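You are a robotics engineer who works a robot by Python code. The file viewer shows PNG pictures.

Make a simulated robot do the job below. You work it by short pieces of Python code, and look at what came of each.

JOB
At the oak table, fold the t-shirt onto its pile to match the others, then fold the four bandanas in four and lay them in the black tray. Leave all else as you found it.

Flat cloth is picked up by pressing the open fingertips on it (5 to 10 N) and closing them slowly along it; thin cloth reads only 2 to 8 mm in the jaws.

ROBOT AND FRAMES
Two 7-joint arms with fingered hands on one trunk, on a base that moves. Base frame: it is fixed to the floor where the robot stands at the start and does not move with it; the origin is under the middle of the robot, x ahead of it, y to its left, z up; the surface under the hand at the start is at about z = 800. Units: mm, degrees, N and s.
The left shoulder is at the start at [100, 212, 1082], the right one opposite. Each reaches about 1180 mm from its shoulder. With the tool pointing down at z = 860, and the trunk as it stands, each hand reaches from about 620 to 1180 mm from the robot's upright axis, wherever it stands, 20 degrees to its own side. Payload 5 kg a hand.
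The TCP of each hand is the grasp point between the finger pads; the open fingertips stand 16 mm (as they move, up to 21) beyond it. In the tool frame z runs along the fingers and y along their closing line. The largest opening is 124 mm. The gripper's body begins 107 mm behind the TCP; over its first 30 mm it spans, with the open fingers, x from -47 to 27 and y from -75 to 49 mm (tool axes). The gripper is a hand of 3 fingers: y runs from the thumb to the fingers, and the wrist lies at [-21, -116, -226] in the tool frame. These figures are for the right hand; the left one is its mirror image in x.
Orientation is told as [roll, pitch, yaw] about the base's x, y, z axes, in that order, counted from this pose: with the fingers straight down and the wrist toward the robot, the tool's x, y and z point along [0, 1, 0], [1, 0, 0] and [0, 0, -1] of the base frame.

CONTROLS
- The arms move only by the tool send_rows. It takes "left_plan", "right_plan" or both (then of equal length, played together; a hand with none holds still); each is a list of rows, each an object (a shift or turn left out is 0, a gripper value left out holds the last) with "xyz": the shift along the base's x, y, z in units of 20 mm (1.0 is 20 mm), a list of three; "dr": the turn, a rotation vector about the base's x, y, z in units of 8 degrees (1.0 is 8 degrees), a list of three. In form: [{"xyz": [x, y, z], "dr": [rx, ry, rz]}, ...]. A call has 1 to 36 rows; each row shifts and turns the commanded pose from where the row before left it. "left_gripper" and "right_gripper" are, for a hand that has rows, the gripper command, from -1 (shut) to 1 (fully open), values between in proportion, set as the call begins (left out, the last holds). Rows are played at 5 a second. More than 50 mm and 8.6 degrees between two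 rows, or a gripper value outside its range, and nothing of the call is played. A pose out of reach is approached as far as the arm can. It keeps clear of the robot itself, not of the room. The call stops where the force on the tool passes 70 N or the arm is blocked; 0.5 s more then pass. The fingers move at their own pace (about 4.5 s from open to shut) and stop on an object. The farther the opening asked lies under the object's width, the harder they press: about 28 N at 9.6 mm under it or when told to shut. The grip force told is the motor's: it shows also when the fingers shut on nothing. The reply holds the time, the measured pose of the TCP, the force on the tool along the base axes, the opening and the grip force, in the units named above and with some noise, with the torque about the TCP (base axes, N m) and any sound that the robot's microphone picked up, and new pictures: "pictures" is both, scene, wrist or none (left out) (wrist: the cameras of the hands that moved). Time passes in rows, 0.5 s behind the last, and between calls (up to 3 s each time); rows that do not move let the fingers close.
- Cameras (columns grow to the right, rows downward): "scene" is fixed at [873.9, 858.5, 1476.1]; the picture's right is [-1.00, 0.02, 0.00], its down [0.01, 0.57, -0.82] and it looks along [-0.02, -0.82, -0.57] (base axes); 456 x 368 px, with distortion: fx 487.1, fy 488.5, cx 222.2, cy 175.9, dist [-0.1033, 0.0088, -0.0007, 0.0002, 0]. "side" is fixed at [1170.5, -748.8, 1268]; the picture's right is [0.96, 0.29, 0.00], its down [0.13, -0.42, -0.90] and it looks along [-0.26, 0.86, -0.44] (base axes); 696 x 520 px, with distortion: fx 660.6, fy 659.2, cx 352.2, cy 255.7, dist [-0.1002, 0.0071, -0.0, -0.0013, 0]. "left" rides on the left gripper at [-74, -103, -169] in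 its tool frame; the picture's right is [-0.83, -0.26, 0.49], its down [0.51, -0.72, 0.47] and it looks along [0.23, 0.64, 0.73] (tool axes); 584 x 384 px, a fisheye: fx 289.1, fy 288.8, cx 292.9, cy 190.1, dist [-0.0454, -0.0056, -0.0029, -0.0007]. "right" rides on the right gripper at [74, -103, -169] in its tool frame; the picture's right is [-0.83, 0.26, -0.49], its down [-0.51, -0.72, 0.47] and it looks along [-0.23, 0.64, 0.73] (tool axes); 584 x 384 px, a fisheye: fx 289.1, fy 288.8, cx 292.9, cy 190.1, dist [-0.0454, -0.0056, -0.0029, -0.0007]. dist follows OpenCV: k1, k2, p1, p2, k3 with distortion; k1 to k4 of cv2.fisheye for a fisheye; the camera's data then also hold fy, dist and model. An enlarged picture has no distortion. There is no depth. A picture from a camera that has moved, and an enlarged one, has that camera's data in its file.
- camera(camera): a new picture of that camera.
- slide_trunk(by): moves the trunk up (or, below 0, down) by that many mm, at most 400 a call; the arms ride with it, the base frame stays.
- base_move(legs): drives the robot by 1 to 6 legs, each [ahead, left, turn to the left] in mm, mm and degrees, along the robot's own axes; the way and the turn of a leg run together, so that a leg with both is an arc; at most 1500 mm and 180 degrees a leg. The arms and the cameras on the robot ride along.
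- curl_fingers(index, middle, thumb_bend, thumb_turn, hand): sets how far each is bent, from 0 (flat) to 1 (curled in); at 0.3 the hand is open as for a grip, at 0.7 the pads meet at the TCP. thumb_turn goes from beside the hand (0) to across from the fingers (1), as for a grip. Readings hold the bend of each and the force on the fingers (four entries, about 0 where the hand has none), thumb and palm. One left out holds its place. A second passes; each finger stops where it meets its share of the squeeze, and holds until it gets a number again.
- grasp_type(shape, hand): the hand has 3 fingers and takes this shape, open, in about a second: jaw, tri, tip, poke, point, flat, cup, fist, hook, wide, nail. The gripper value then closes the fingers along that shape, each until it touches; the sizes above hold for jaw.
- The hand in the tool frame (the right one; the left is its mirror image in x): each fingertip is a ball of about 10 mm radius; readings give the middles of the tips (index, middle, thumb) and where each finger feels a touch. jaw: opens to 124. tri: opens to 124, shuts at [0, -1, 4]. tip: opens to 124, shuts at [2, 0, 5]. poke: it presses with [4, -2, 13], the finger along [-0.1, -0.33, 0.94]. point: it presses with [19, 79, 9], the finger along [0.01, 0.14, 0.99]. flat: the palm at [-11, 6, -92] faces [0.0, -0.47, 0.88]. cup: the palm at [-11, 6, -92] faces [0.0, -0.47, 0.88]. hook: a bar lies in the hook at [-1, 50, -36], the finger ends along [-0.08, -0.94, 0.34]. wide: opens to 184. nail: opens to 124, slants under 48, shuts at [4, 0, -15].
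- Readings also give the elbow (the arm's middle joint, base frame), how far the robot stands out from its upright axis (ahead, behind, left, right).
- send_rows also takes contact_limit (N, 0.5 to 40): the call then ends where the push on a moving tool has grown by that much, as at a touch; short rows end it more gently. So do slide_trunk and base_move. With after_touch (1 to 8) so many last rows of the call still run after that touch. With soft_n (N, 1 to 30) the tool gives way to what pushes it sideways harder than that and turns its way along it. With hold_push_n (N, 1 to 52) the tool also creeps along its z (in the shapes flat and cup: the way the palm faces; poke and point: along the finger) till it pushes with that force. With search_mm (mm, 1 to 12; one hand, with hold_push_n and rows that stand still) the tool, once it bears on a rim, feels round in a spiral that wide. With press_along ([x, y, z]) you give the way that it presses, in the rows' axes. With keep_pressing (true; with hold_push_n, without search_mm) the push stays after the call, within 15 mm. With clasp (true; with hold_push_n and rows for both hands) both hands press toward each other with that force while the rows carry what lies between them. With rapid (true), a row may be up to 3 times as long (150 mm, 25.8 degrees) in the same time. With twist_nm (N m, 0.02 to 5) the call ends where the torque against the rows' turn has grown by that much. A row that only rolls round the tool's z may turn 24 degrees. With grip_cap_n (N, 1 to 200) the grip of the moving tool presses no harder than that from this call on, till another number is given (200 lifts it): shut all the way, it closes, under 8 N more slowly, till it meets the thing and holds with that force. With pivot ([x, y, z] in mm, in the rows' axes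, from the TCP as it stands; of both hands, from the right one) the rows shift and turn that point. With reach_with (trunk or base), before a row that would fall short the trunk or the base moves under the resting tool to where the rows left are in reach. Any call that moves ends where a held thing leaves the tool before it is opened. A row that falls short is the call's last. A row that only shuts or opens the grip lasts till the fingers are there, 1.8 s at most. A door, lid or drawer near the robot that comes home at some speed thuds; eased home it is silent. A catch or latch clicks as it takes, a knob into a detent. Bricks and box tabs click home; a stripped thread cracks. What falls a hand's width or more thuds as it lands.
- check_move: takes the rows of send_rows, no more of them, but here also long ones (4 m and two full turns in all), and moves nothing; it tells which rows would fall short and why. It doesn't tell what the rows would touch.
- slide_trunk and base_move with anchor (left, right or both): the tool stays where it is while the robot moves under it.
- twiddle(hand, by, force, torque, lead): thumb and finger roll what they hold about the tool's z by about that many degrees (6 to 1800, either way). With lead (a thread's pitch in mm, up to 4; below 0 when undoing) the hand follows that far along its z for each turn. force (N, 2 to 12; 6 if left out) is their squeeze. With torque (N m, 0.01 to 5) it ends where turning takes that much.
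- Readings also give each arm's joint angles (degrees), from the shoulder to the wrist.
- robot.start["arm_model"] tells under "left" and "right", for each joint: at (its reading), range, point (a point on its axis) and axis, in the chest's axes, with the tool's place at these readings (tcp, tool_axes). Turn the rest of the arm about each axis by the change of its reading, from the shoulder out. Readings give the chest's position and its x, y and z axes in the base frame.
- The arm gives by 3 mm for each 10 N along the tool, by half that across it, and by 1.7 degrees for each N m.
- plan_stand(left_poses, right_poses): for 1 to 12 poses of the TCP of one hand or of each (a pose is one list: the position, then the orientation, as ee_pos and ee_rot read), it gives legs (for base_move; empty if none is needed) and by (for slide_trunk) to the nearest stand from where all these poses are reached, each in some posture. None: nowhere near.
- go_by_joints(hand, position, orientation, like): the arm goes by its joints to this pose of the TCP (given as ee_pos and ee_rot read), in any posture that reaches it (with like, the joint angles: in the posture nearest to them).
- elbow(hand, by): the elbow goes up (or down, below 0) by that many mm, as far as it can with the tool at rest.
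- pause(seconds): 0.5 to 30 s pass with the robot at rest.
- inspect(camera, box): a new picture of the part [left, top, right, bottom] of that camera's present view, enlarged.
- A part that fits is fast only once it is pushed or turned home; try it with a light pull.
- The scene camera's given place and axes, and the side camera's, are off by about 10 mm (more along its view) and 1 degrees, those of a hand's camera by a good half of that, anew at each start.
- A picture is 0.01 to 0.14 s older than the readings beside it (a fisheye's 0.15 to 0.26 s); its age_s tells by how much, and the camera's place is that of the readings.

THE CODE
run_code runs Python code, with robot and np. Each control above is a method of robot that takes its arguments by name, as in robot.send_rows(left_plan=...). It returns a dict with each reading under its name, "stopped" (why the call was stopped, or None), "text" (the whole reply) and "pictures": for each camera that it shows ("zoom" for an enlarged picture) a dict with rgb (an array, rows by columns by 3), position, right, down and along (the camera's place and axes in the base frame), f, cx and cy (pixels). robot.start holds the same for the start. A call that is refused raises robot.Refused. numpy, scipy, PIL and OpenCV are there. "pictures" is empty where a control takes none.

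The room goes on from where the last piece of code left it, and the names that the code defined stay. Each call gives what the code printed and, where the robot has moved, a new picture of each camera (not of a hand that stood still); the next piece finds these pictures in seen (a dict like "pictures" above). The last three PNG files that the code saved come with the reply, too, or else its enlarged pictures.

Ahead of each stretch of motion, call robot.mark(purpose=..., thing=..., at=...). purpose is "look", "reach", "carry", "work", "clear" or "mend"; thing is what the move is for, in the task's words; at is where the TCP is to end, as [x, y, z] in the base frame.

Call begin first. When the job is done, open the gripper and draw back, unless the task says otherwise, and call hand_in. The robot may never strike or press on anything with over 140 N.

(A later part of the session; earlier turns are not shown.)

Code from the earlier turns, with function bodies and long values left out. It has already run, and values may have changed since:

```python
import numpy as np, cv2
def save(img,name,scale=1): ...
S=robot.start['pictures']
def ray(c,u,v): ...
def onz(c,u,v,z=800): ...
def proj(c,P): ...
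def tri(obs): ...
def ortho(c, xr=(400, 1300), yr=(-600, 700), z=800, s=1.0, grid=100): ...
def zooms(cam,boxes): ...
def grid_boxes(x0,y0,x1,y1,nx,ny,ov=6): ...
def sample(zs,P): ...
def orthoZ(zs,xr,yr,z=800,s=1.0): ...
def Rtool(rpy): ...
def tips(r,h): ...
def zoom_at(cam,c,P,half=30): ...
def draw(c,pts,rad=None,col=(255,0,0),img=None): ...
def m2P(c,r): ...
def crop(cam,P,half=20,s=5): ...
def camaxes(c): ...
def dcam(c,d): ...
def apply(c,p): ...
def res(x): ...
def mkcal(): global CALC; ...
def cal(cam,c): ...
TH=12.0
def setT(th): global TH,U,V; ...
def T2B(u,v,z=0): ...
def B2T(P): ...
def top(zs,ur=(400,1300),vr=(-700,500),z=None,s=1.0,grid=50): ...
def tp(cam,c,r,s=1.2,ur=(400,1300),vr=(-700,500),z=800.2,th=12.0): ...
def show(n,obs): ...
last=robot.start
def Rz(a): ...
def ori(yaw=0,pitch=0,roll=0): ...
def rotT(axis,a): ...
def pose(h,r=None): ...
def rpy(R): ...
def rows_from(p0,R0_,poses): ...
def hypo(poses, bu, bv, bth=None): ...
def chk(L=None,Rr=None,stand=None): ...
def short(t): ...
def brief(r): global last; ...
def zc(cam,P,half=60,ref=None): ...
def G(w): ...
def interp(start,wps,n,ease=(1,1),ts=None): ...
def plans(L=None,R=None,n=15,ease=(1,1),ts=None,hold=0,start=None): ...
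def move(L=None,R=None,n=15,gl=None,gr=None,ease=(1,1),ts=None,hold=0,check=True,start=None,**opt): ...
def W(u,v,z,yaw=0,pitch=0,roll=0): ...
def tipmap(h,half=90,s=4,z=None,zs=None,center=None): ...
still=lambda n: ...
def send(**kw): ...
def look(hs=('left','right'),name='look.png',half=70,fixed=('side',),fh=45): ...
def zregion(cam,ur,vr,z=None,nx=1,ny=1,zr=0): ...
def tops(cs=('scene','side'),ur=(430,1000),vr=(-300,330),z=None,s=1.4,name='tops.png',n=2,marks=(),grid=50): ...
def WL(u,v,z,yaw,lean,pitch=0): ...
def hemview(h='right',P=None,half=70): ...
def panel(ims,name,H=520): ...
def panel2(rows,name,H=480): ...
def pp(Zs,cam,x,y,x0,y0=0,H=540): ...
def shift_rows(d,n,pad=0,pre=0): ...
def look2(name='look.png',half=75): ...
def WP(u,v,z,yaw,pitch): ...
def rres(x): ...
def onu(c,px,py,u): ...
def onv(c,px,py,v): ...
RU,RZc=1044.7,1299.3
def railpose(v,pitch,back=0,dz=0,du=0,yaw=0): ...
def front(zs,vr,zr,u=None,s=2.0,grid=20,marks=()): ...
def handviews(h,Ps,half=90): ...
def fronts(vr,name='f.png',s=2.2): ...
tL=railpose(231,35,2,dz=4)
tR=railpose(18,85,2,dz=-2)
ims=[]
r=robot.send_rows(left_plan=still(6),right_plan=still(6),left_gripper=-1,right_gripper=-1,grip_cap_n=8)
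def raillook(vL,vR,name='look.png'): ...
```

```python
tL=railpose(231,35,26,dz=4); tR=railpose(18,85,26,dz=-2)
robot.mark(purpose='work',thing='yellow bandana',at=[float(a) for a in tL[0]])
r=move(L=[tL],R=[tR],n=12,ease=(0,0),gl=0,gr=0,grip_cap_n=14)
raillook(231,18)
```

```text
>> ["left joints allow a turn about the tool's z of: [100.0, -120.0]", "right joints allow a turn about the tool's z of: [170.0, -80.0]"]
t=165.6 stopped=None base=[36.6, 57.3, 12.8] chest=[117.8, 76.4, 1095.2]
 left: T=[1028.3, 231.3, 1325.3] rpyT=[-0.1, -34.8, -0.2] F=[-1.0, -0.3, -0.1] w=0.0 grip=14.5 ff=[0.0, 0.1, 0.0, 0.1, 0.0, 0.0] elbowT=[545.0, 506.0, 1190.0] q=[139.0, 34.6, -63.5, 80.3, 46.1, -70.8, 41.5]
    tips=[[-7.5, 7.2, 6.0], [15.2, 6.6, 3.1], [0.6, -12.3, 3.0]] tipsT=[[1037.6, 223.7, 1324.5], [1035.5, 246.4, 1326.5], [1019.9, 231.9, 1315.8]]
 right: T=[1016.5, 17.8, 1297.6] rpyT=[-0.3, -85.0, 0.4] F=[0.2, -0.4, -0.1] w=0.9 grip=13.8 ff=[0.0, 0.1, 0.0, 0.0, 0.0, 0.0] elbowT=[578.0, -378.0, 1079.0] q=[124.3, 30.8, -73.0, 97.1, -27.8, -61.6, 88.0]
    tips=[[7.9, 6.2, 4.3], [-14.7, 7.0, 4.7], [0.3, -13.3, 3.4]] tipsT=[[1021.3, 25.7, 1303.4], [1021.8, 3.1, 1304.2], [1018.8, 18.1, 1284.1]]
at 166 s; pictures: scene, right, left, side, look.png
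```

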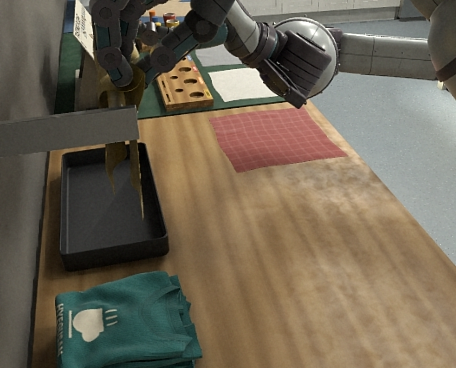

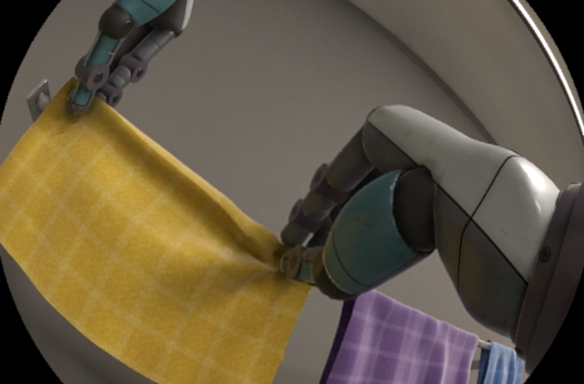

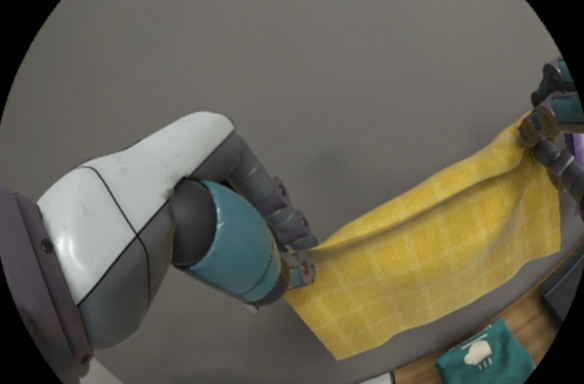

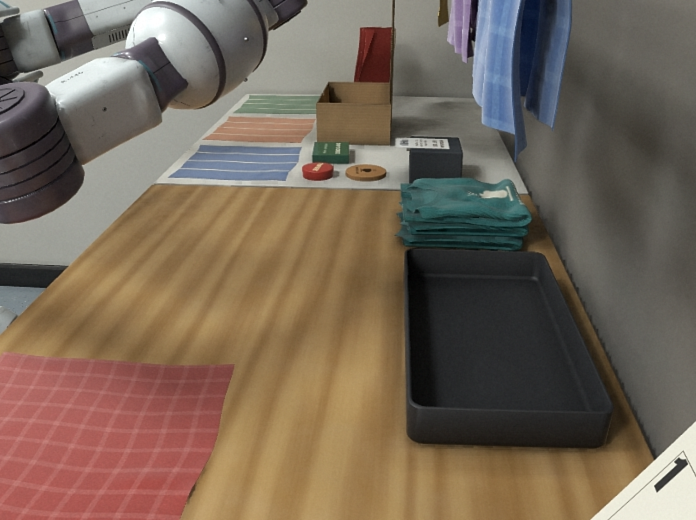

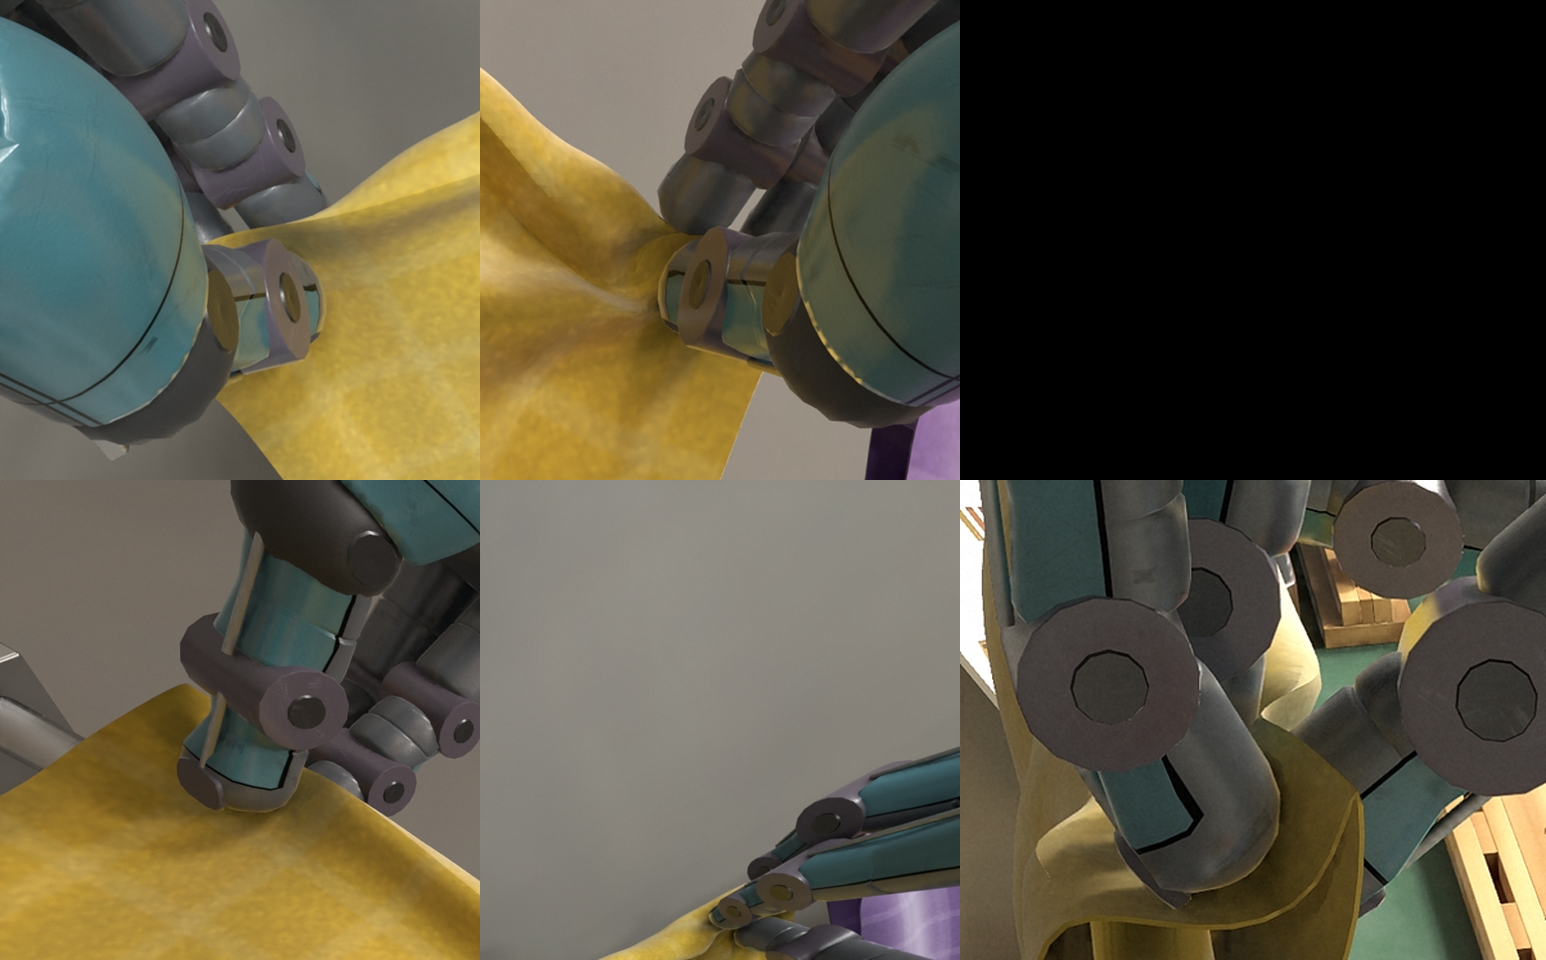

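```python
robot.mark(purpose='carry',thing='yellow bandana',at=[float(a) for a in T2B(860,236,1290)])
L=[WP(985,232,1336,0,38),WP(915,234,1330,0,43),WP(860,236,1290,0,45)]
R=[WP(978,16,1312,0,76),WP(912,14,1322,0,58),WP(860,12,1286,0,45)]
r=move(L=L,R=R,n=16,gl=0,gr=0,grip_cap_n=200)
m=(pose('left')[0]+pose('right')[0])/2-np.array([0,0,70])
panel2([[zc('left',m,170)['rgb'],zc('right',m,170)['rgb'],zc('scene',m,100)['rgb']]],'look.png',H=520)
```

```text
>> ["left joints allow a turn about the tool's z of: [220.0, -110.0]", "right joints allow a turn about the tool's z of: [100.0, -230.0]"]
t=170.4 stopped=None base=[36.6, 57.3, 12.8] chest=[117.4, 76.4, 1096.2]
 left: T=[858.8, 235.5, 1289.6] rpyT=[0.3, -44.6, 0.2] F=[-0.5, -2.4, 0.2] w=0.0 grip=28.4 ff=[0.0, 0.1, 0.1, 0.1, 0.0, 0.1] elbowT=[470.0, 610.0, 1148.0] q=[134.4, 50.3, -61.4, 115.8, 37.9, -79.0, 58.7]
    tips=[[-8.2, 4.1, 5.6], [16.2, 3.5, 4.3], [2.7, -9.5, 3.2]] tipsT=[[865.7, 227.4, 1288.5], [864.2, 251.8, 1289.1], [854.2, 238.2, 1280.7]]
 right: T=[859.4, 13.0, 1286.1] rpyT=[0.4, -45.1, -0.1] F=[-0.4, 2.1, 0.0] w=0.0 grip=27.4 ff=[0.1, 0.0, 0.1, 0.0, 0.0, 0.1] elbowT=[555.0, -403.0, 1170.0] q=[136.1, 34.1, -64.8, 113.2, 30.2, -89.2, 65.7]
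    tips=[[7.9, 5.3, 5.1], [-16.0, 2.3, 4.1], [-0.1, -8.6, 2.1]] tipsT=[[866.7, 20.9, 1286.3], [864.0, -3.0, 1284.8], [854.8, 12.9, 1278.5]]
at 171 s; pictures: scene, right, left, side, look.png
```

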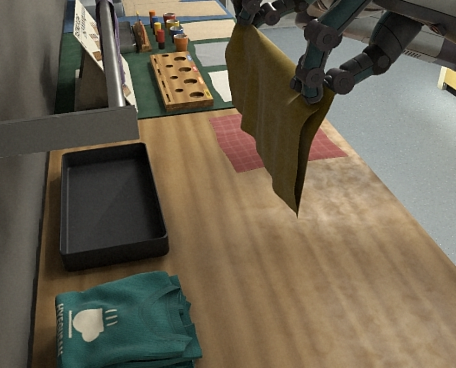

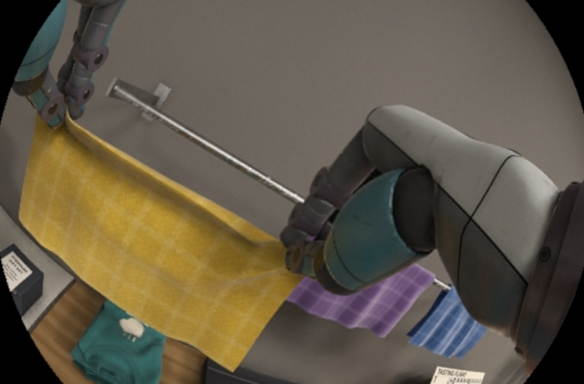

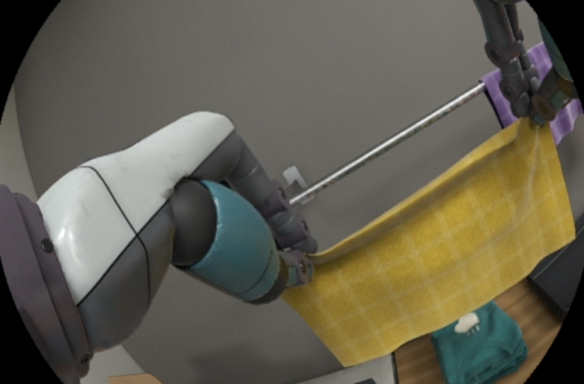

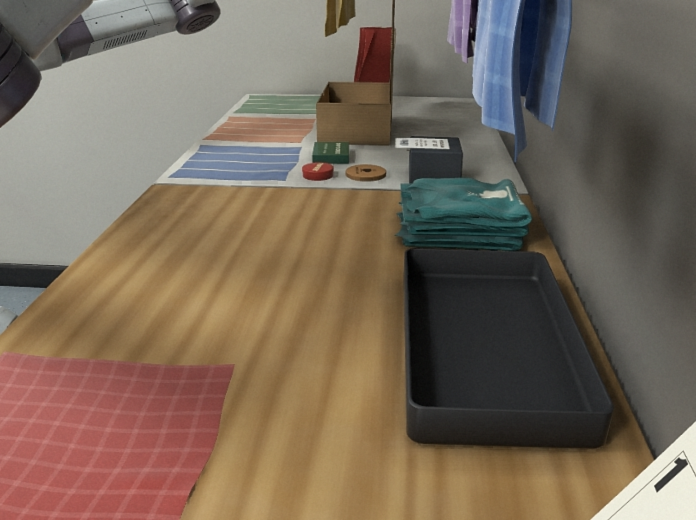

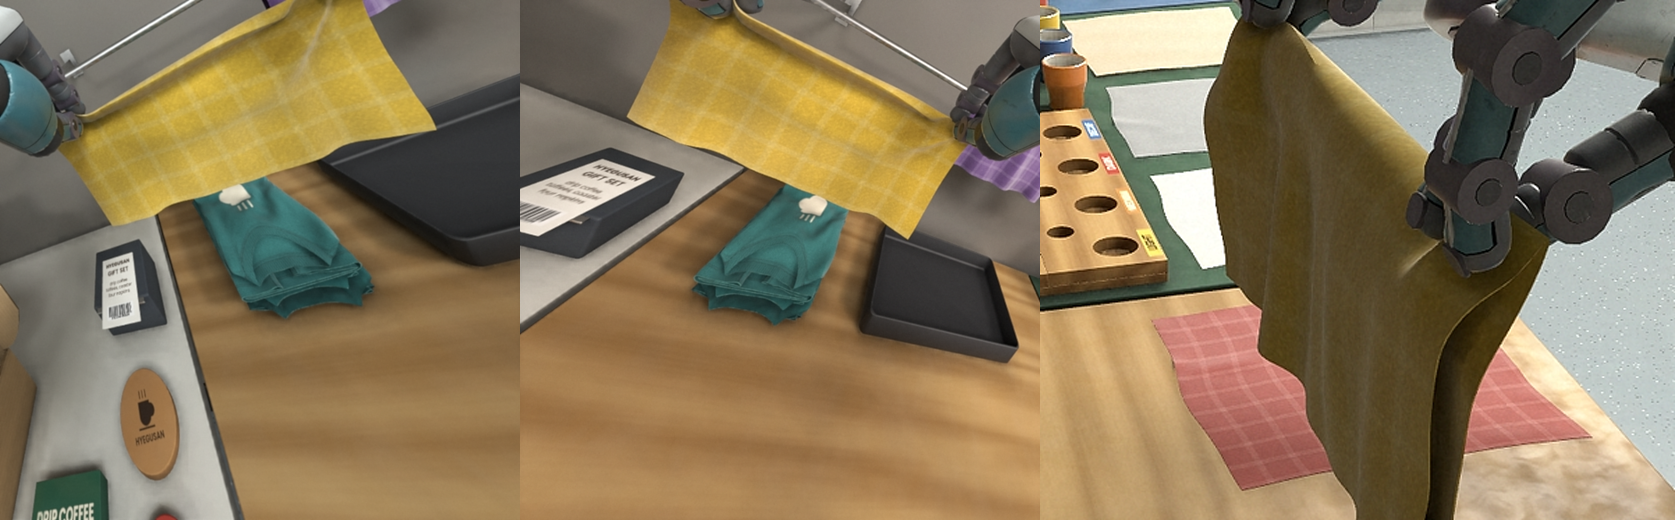

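```python
def drape1(vL,vR,u0=925,pitch=45,uend=815):
    pts=[(u0-10,1120),(u0,985),(u0-6,945),(u0-38,895),(uend+32,848),(uend,826)]
    L=[WP(u,vL,z+5,0,pitch) for u,z in pts]; R=[WP(u,vR,z,0,pitch) for u,z in pts]
    return L,R,[0.22,0.43,0.53,0.69,0.87,1.0]
L,R,ts=drape1(233,15)
robot.mark(purpose='work',thing='yellow bandana',at=[float(a) for a in L[-1][0]])
r=move(L=L,R=R,n=26,ts=ts)
m=T2B(880,125,800)
panel2([[zc('left',m,170)['rgb'],zc('right',m,170)['rgb']],[zc('scene',m,70)['rgb'],zc('side',m,90)['rgb']]],'look.png',H=520)
```

```text
>> ["left joints allow a turn about the tool's z of: [90.0, -70.0]", "right joints allow a turn about the tool's z of: [90.0, -110.0]"]
t=176.7 stopped=None base=[36.6, 57.3, 12.8] chest=[117.6, 76.1, 1095.4]
 left: T=[815.3, 233.0, 831.6] rpyT=[0.3, -45.4, -0.4] F=[-1.0, -0.4, 0.1] w=0.0 grip=27.7 ff=[0.1, 0.1, 0.0, 0.0, 0.1, 0.0] elbowT=[379.0, 653.0, 934.0] q=[92.0, 58.9, -76.2, 129.1, -15.8, -68.1, 88.4]
    tips=[[-8.2, 4.1, 5.6], [16.2, 3.5, 4.3], [2.7, -9.5, 3.2]] tipsT=[[822.1, 224.7, 830.6], [820.9, 249.2, 831.1], [810.9, 235.7, 822.6]]
 right: T=[814.8, 14.4, 826.8] rpyT=[-0.2, -45.0, -0.1] F=[0.0, 0.1, 0.4] w=0.0 grip=27.6 ff=[0.0, 0.1, 0.0, 0.0, 0.0, 0.1] elbowT=[502.0, -443.0, 918.0] q=[100.9, 40.1, -87.2, 125.3, -15.7, -85.3, 89.1]
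    tips=[[8.3, 6.0, 6.6], [-15.1, -0.2, 3.1], [1.6, -10.4, 2.3]] tipsT=[[823.7, 22.6, 826.4], [816.8, -0.7, 824.5], [809.0, 16.0, 817.8]]
at 177 s; pictures: scene, right, left, side, look.png
```

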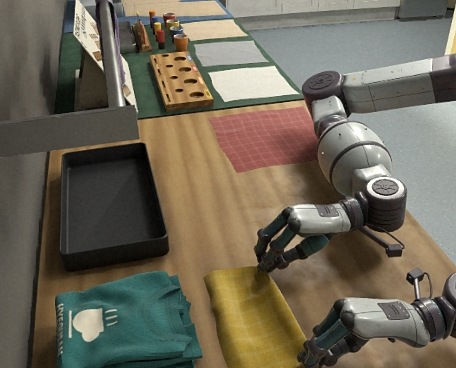

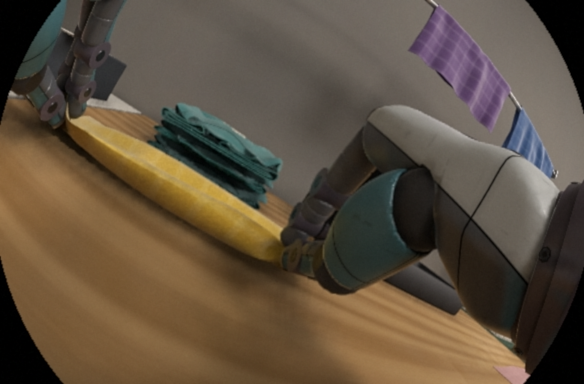

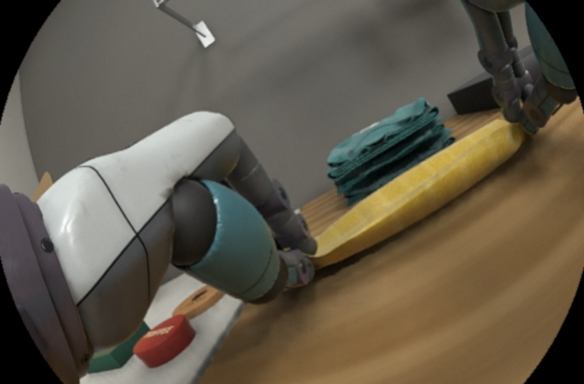

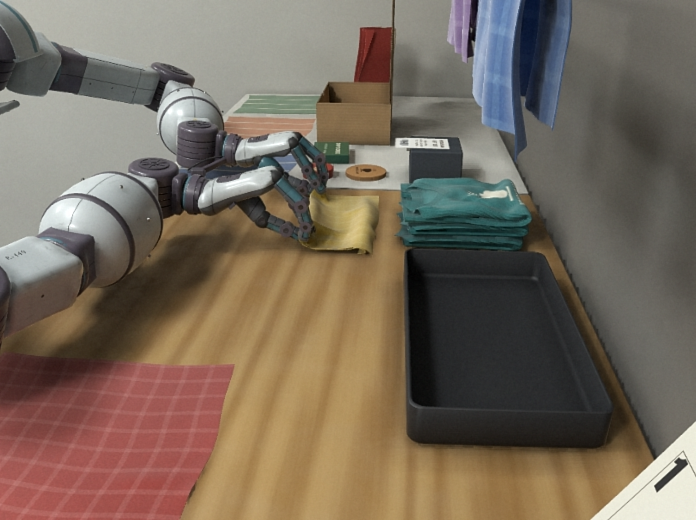

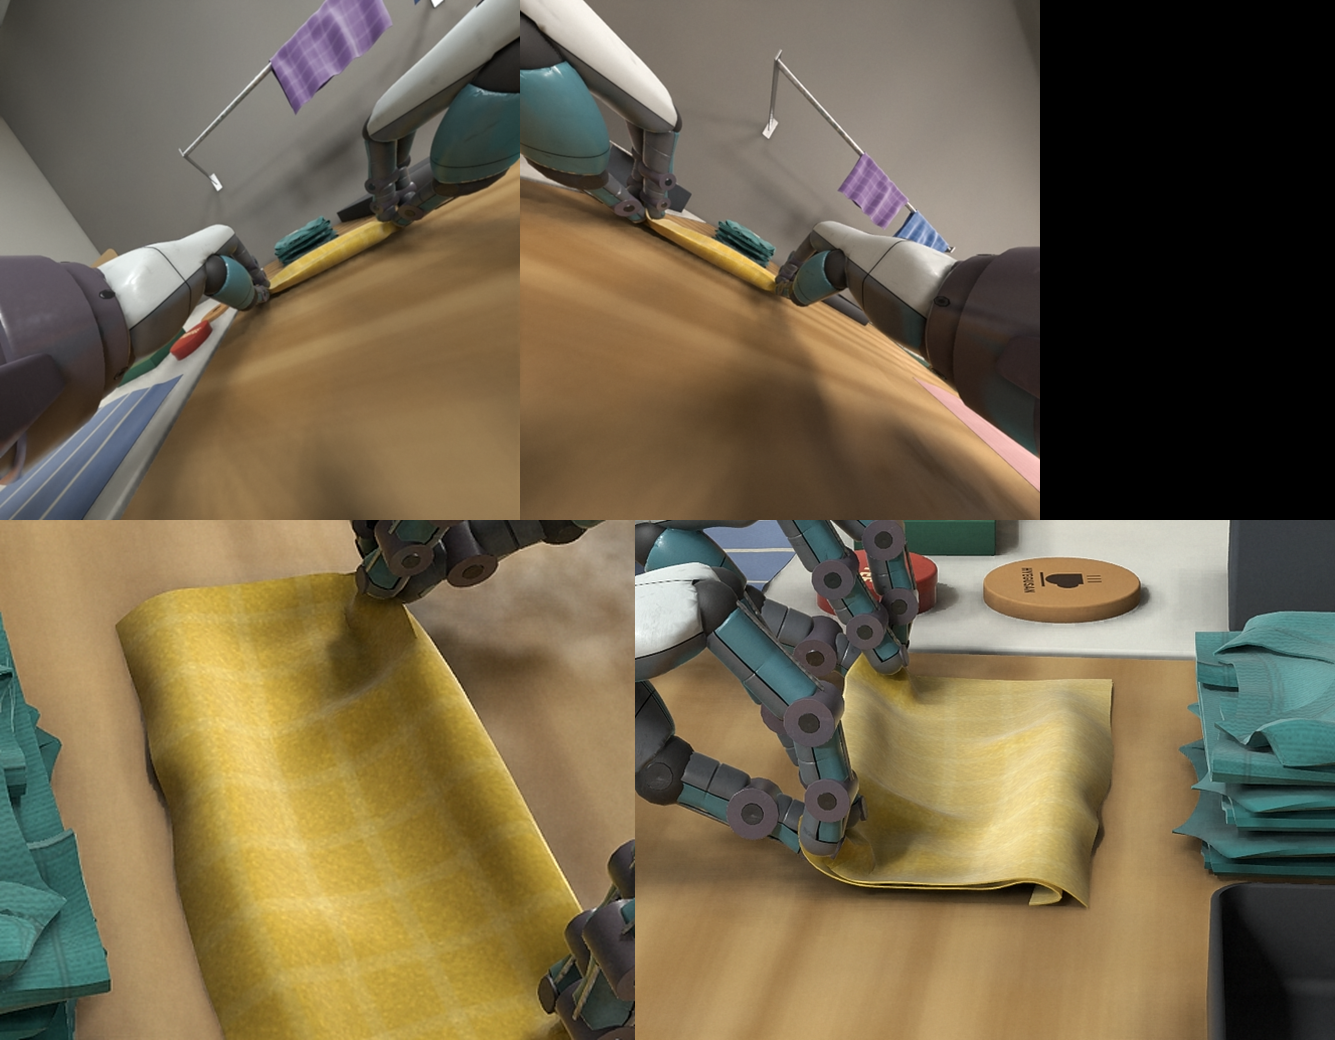

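```python
L=[WP(770,233,829,0,43)]; R=[WP(770,15,824,0,43)]
robot.mark(purpose='work',thing='yellow bandana',at=[float(a) for a in L[-1][0]])
r=move(L=L,R=R,n=7)
m=T2B(840,125,800)
panel2([[zc('scene',m,70)['rgb'],zc('side',m,70)['rgb']]],'look.png',H=640)
```

```text
>> ["left joints allow a turn about the tool's z of: [300.0, -60.0]", "right joints allow a turn about the tool's z of: [90.0, -110.0]"]
t=179.2 stopped=None base=[36.6, 57.3, 12.8] chest=[117.7, 76.1, 1094.9]
 left: T=[770.6, 233.3, 829.1] rpyT=[-0.1, -42.8, 0.3] F=[-0.8, -0.3, 0.2] w=0.0 grip=27.6 ff=[0.0, 0.1, 0.1, 0.1, 0.0, 0.1] elbowT=[364.0, 664.0, 940.0] q=[91.5, 61.3, -77.2, 135.0, -14.0, -72.2, 88.1]
    tips=[[-8.2, 4.1, 5.6], [16.2, 3.5, 4.3], [2.7, -9.5, 3.2]] tipsT=[[777.5, 225.2, 827.8], [776.1, 249.6, 828.3], [765.8, 236.0, 820.3]]
 right: T=[770.5, 14.5, 823.4] rpyT=[0.2, -43.2, -0.2] F=[0.2, -0.1, 0.3] w=0.0 grip=28.1 ff=[0.0, 0.1, 0.0, 0.1, 0.0, 0.1] elbowT=[495.0, -449.0, 912.0] q=[99.9, 40.9, -87.8, 130.9, -15.2, -89.7, 88.6]
    tips=[[8.3, 6.0, 6.6], [-15.1, -0.2, 3.1], [2.6, -10.1, 2.7]] tipsT=[[779.4, 22.7, 822.7], [772.4, -0.6, 821.0], [765.0, 17.1, 814.5]]
at 179 s; pictures: scene, right, left, side, look.png
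```

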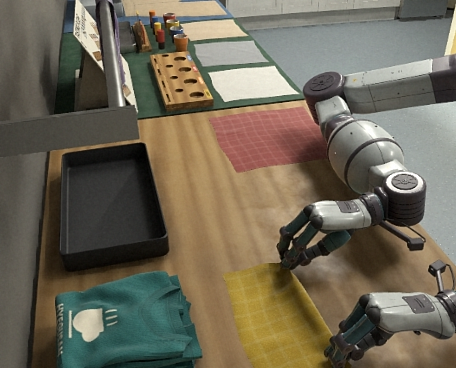

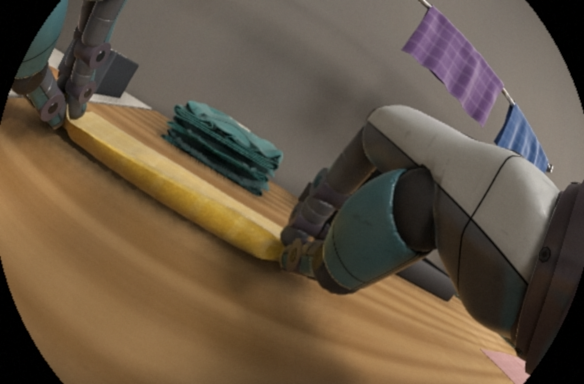

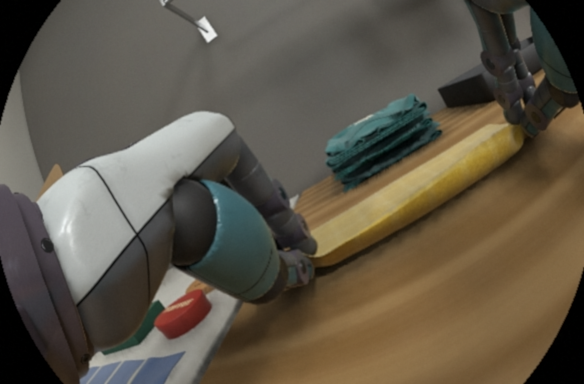

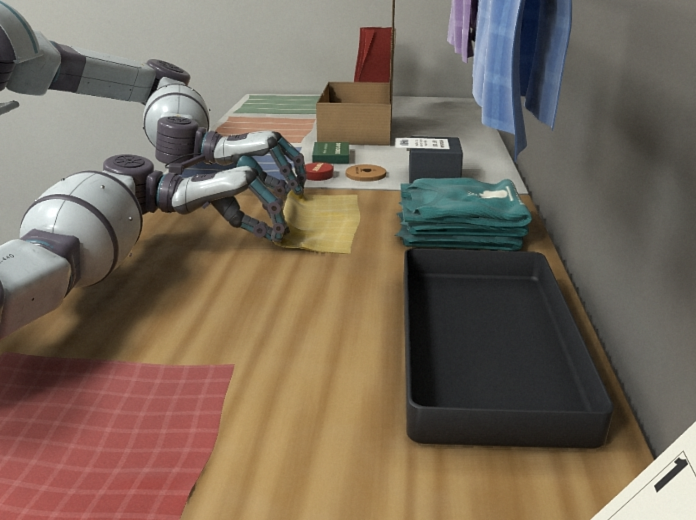

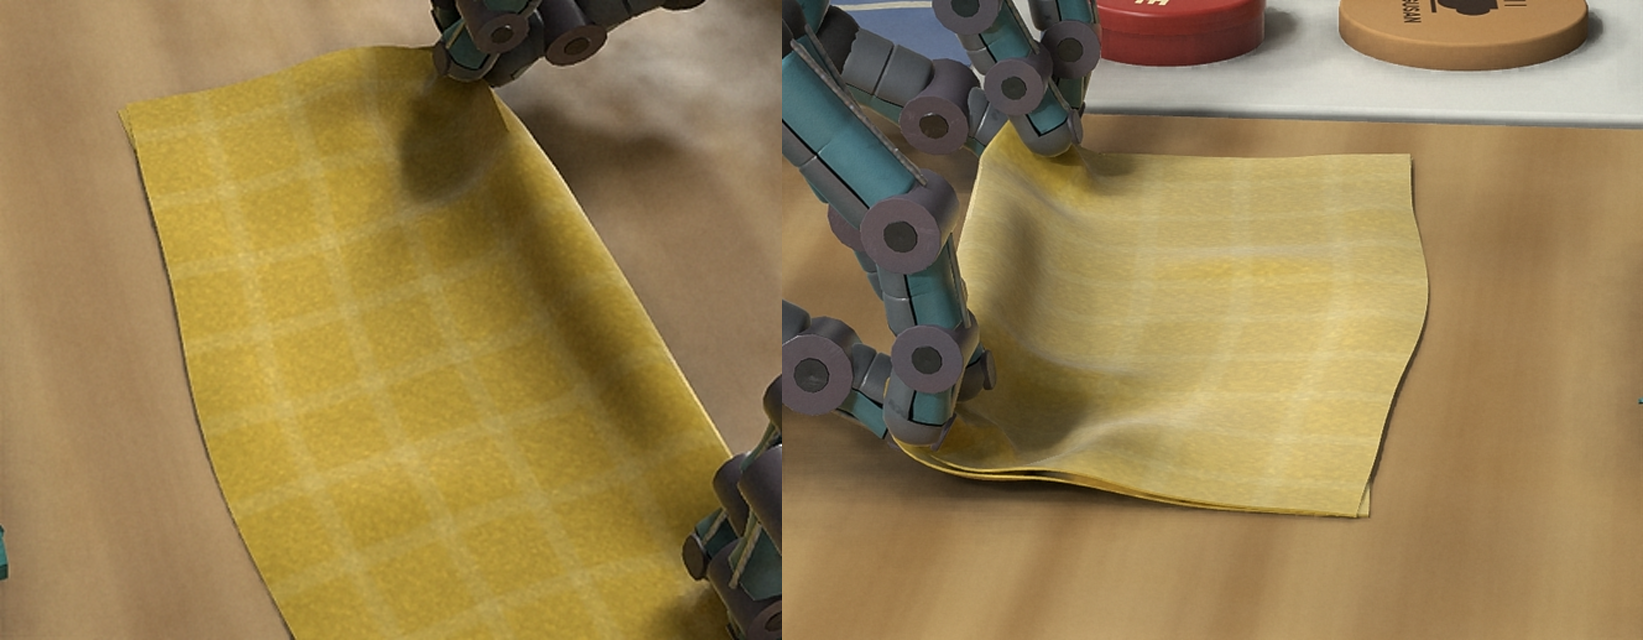

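```python
c=cal('scene',S['scene'])
for px in [(441,88),(455,92)]:
    d=ray(c,*px) if True else None
    print(d)
```

```text
(array([ 875.8481369 ,  849.54335122, 1479.92790321]), array([-0.41951035, -0.82562156, -0.37730638]))
(array([ 875.8481369 ,  849.54335122, 1479.92790321]), array([-0.44229712, -0.81265411, -0.37942926]))
at 179 s; pictures: none, as the robot has not moved
```

```python
o,d=ray(c,441,88); print('yellow floor thing',B2T(o-d*o[2]/d[2]))
pL=pose('left'); pR=pose('right')
bv=B2T(np.array(last['robot x, y, heading'][:2]+[0]))[1]; print('base v',bv)
L=[WP(770,233,832,0,43),WP(748,233,860,0,41),WP(775,215,1000,0,44),WP(880,170,1260,0,52),railpose(bv+103,57,90,dz=4)]
R=[WP(770,15,827,0,43),WP(748,15,855,0,41),WP(775,0,995,0,44),WP(880,-38,1255,0,52),railpose(bv-103,57,90,dz=-2)]
robot.mark(purpose='clear',thing='yellow bandana',at=[float(a) for a in L[-1][0]])
r=move(L=L,R=R,n=28,ts=[0.15,0.33,0.53,0.8,1.0],ease=(0,1),gl=37,gr=37)
if r: tops(ur=(700,1000),vr=(-60,320),s=2,n=1)
```

```text
yellow floor thing [-1283.50173466 -2156.72513386     0.        ]
base v 47.68286218115618
>> ["left joints allow a turn about the tool's z of: [220.0, -70.0]", "right joints allow a turn about the tool's z of: [70.0, -220.0]"]
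t=185.4 stopped=None base=[36.5, 57.3, 12.8] chest=[117.1, 76.1, 1097.7]
 left: T=[964.6, 150.6, 1354.2] rpyT=[-0.2, -57.0, -0.0] F=[-1.4, -0.4, 0.2] w=38.8 grip=0.0 ff=[0.0, 0.0, 0.1, 0.0, 0.0, 0.1] elbowT=[550.0, 513.0, 1148.0] q=[132.4, 35.4, -61.1, 100.6, 19.6, -70.5, 58.8]
    tips=[[-8.4, 29.6, 4.2], [16.0, 28.9, 5.2], [0.3, -29.8, 3.8]] tipsT=[[984.2, 142.1, 1376.8], [984.7, 166.5, 1375.6], [951.5, 150.8, 1327.1]]
 right: T=[965.5, -55.1, 1349.1] rpyT=[-0.5, -56.5, 0.3] F=[0.1, -0.5, 0.0] w=36.0 grip=0.0 ff=[0.0, 0.0, 0.0, 0.0, 0.0, 0.0] elbowT=[547.0, -421.0, 1154.0] q=[133.6, 36.5, -63.1, 100.9, 20.4, -70.5, 59.9]
    tips=[[8.5, 28.0, 4.7], [-16.3, 27.9, 4.4], [-0.3, -30.0, 3.6]] tipsT=[[984.8, -46.6, 1369.8], [984.5, -71.4, 1370.0], [951.9, -55.5, 1322.1]]
at 185 s; pictures: scene, right, left, side, tops.png
```

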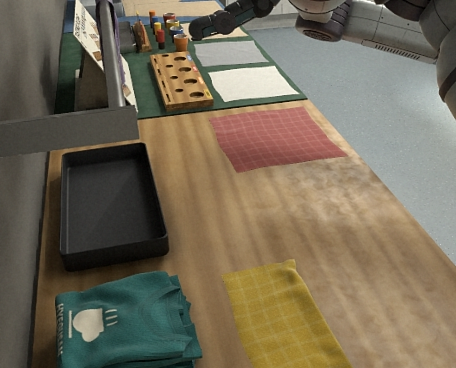

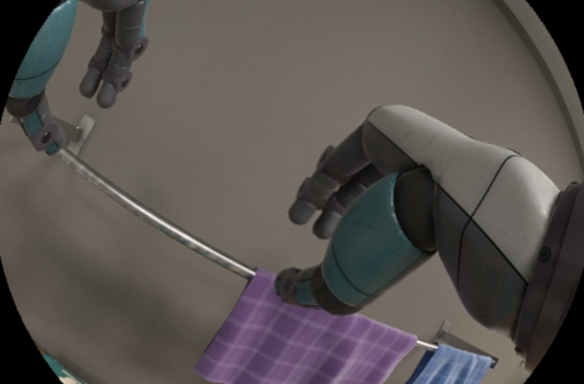

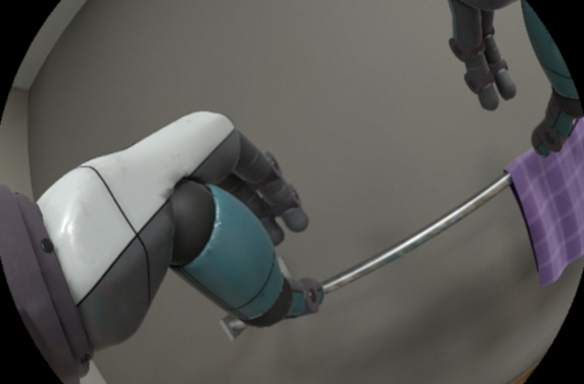

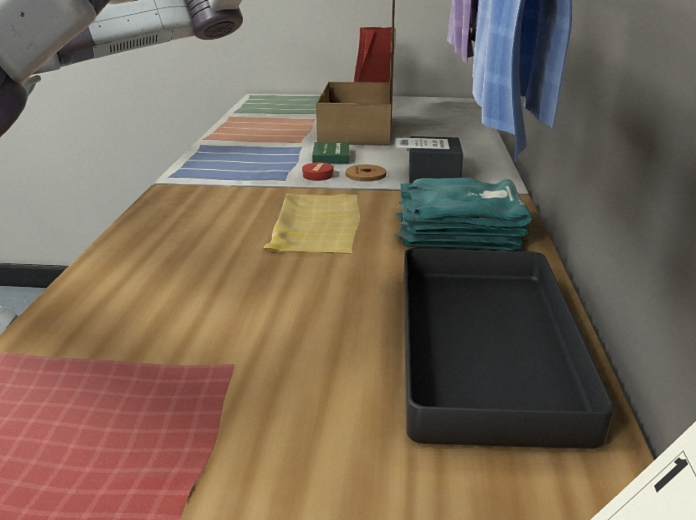

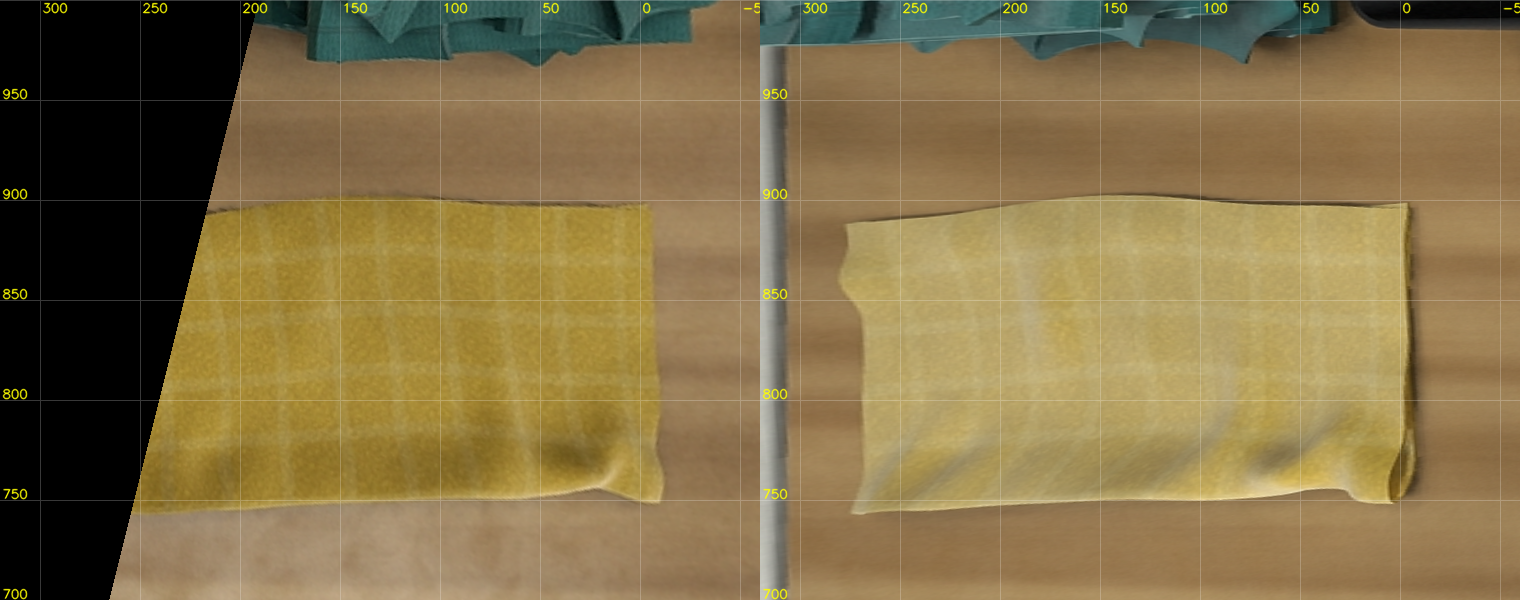

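```python
def basepos():
    x,y,th=last['robot x, y, heading']; p=B2T(np.array([x,y,0])); return p[0],p[1],th
def goto(u,v,th=TH,**kw):
    x,y,t=last['robot x, y, heading']; d=Rz(-t)@(T2B(u,v,0)-np.array([x,y,0]))
    turn=th-t if abs(th-t)>0.6 else 0
    r=robot.base_move(legs=[[float(d[0]),float(d[1]),float(turn)]],**kw); brief(r); print('base',np.round(basepos(),1)); return r
robot.mark(purpose='reach',thing='purple bandana',at=[float(a) for a in railpose(-88,57,90)[0]])
r=goto(48,-191)
fronts((-350,-30),s=2.2)
```

```text
t=188.2 stopped=None base=[92.3, -171.9, 13.4] chest=[170.4, -151.0, 1097.7]
 left: T=[966.2, -78.1, 1353.9] rpyT=[-0.3, -57.0, 0.4] F=[-1.6, -0.2, -0.4] w=38.8 grip=0.0 ff=[0.0, 0.0, 0.1, 0.1, 0.0, 0.0] elbowT=[548.0, 281.0, 1147.0] q=[132.4, 35.4, -61.1, 100.5, 19.6, -70.4, 58.9]
    tips=[[-8.4, 29.6, 4.2], [16.0, 28.9, 5.2], [0.3, -29.8, 3.8]] tipsT=[[985.8, -86.3, 1376.5], [986.2, -62.0, 1375.3], [953.1, -77.9, 1326.8]]
 right: T=[966.6, -284.3, 1349.1] rpyT=[-0.6, -57.0, 0.8] F=[0.4, -0.3, 0.1] w=36.0 grip=0.0 ff=[0.0, 0.0, 0.0, 0.1, 0.0, 0.0] elbowT=[550.0, -655.0, 1153.0] q=[133.4, 36.6, -63.0, 101.2, 19.8, -70.2, 60.1]
    tips=[[8.5, 28.0, 4.7], [-16.3, 27.9, 4.4], [-0.3, -30.0, 3.6]] tipsT=[[985.8, -275.6, 1370.0], [985.6, -300.4, 1370.2], [953.3, -284.8, 1322.0]]
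base [  51.6 -188.2   13.4]
at 188 s; pictures: scene, right, left, side, f.png
```

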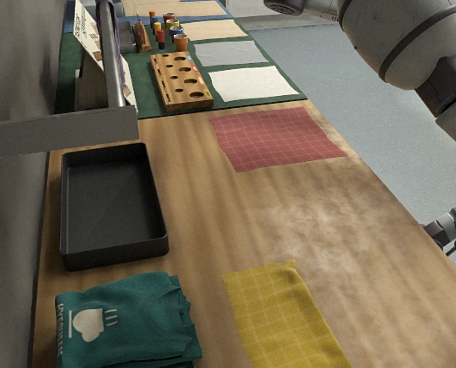

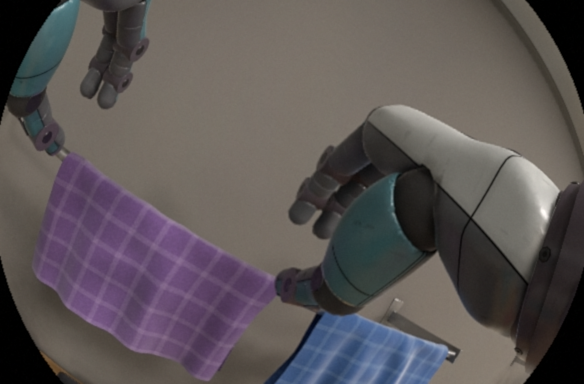

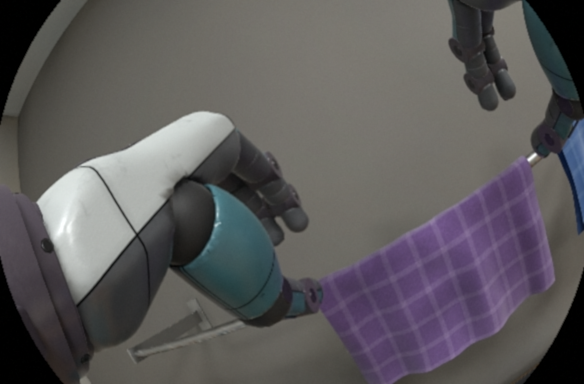

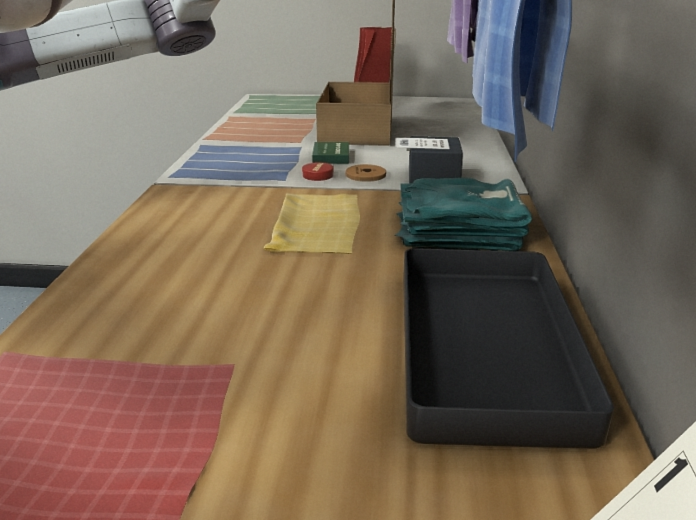

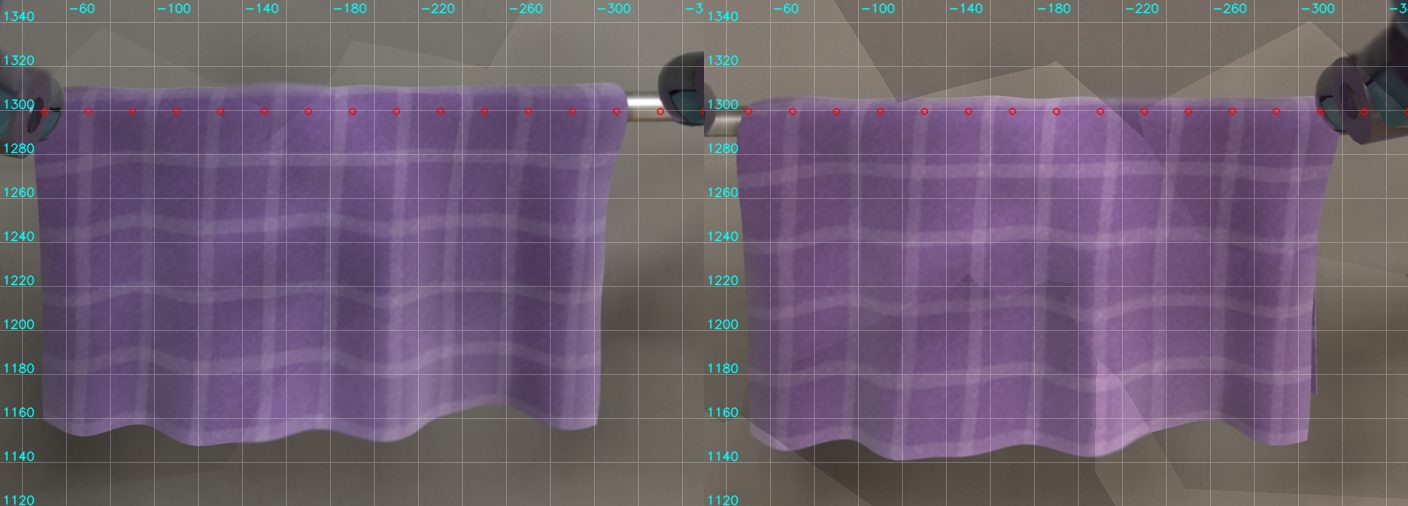

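```python
z1=zc('side',T2B(RU,-200,1165),55); z2=zc('right',T2B(RU,-305,1160),45); z3=zc('left',T2B(RU,-50,1160),45)
for z,n in ((z1,'a'),(z2,'b'),(z3,'c')): print(z['rgb'].shape)
panel2([[z1['rgb'],z2['rgb'],z3['rgb']]],'look.png',H=600)
```

```text
(517, 696, 3)
(584, 584, 3)
(584, 584, 3)
at 188 s; pictures: none, as the robot has not moved
```

View /workdir/runs/start0/look.png

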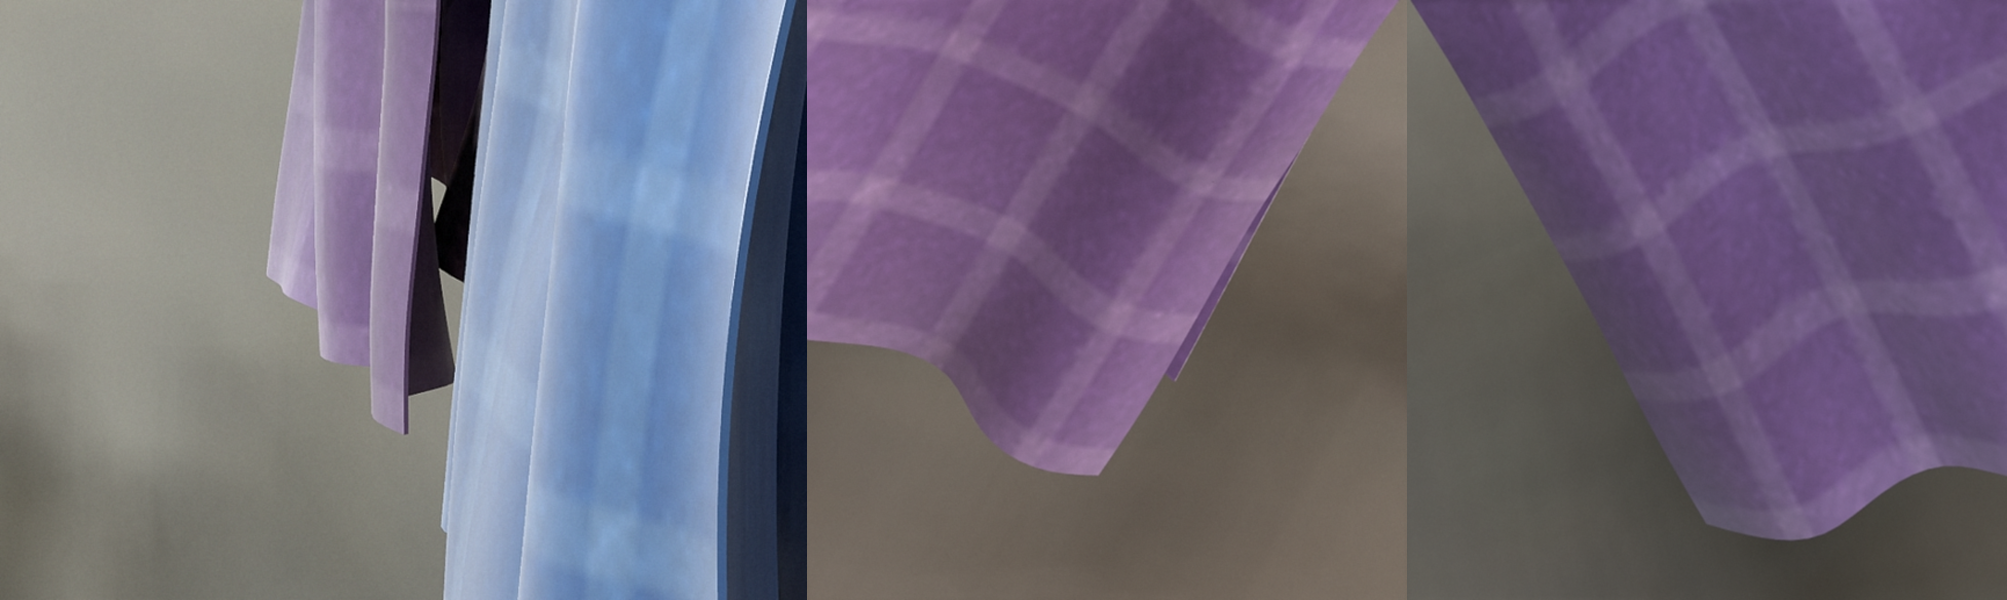

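```python
za=zc('left',T2B(RU-9,-185,1270),50); zb=zc('right',T2B(RU-9,-185,1270),50)
panel2([[za['rgb'],zb['rgb']]],'look.png',H=584)
```

```text
at 188 s; pictures: look.png
```

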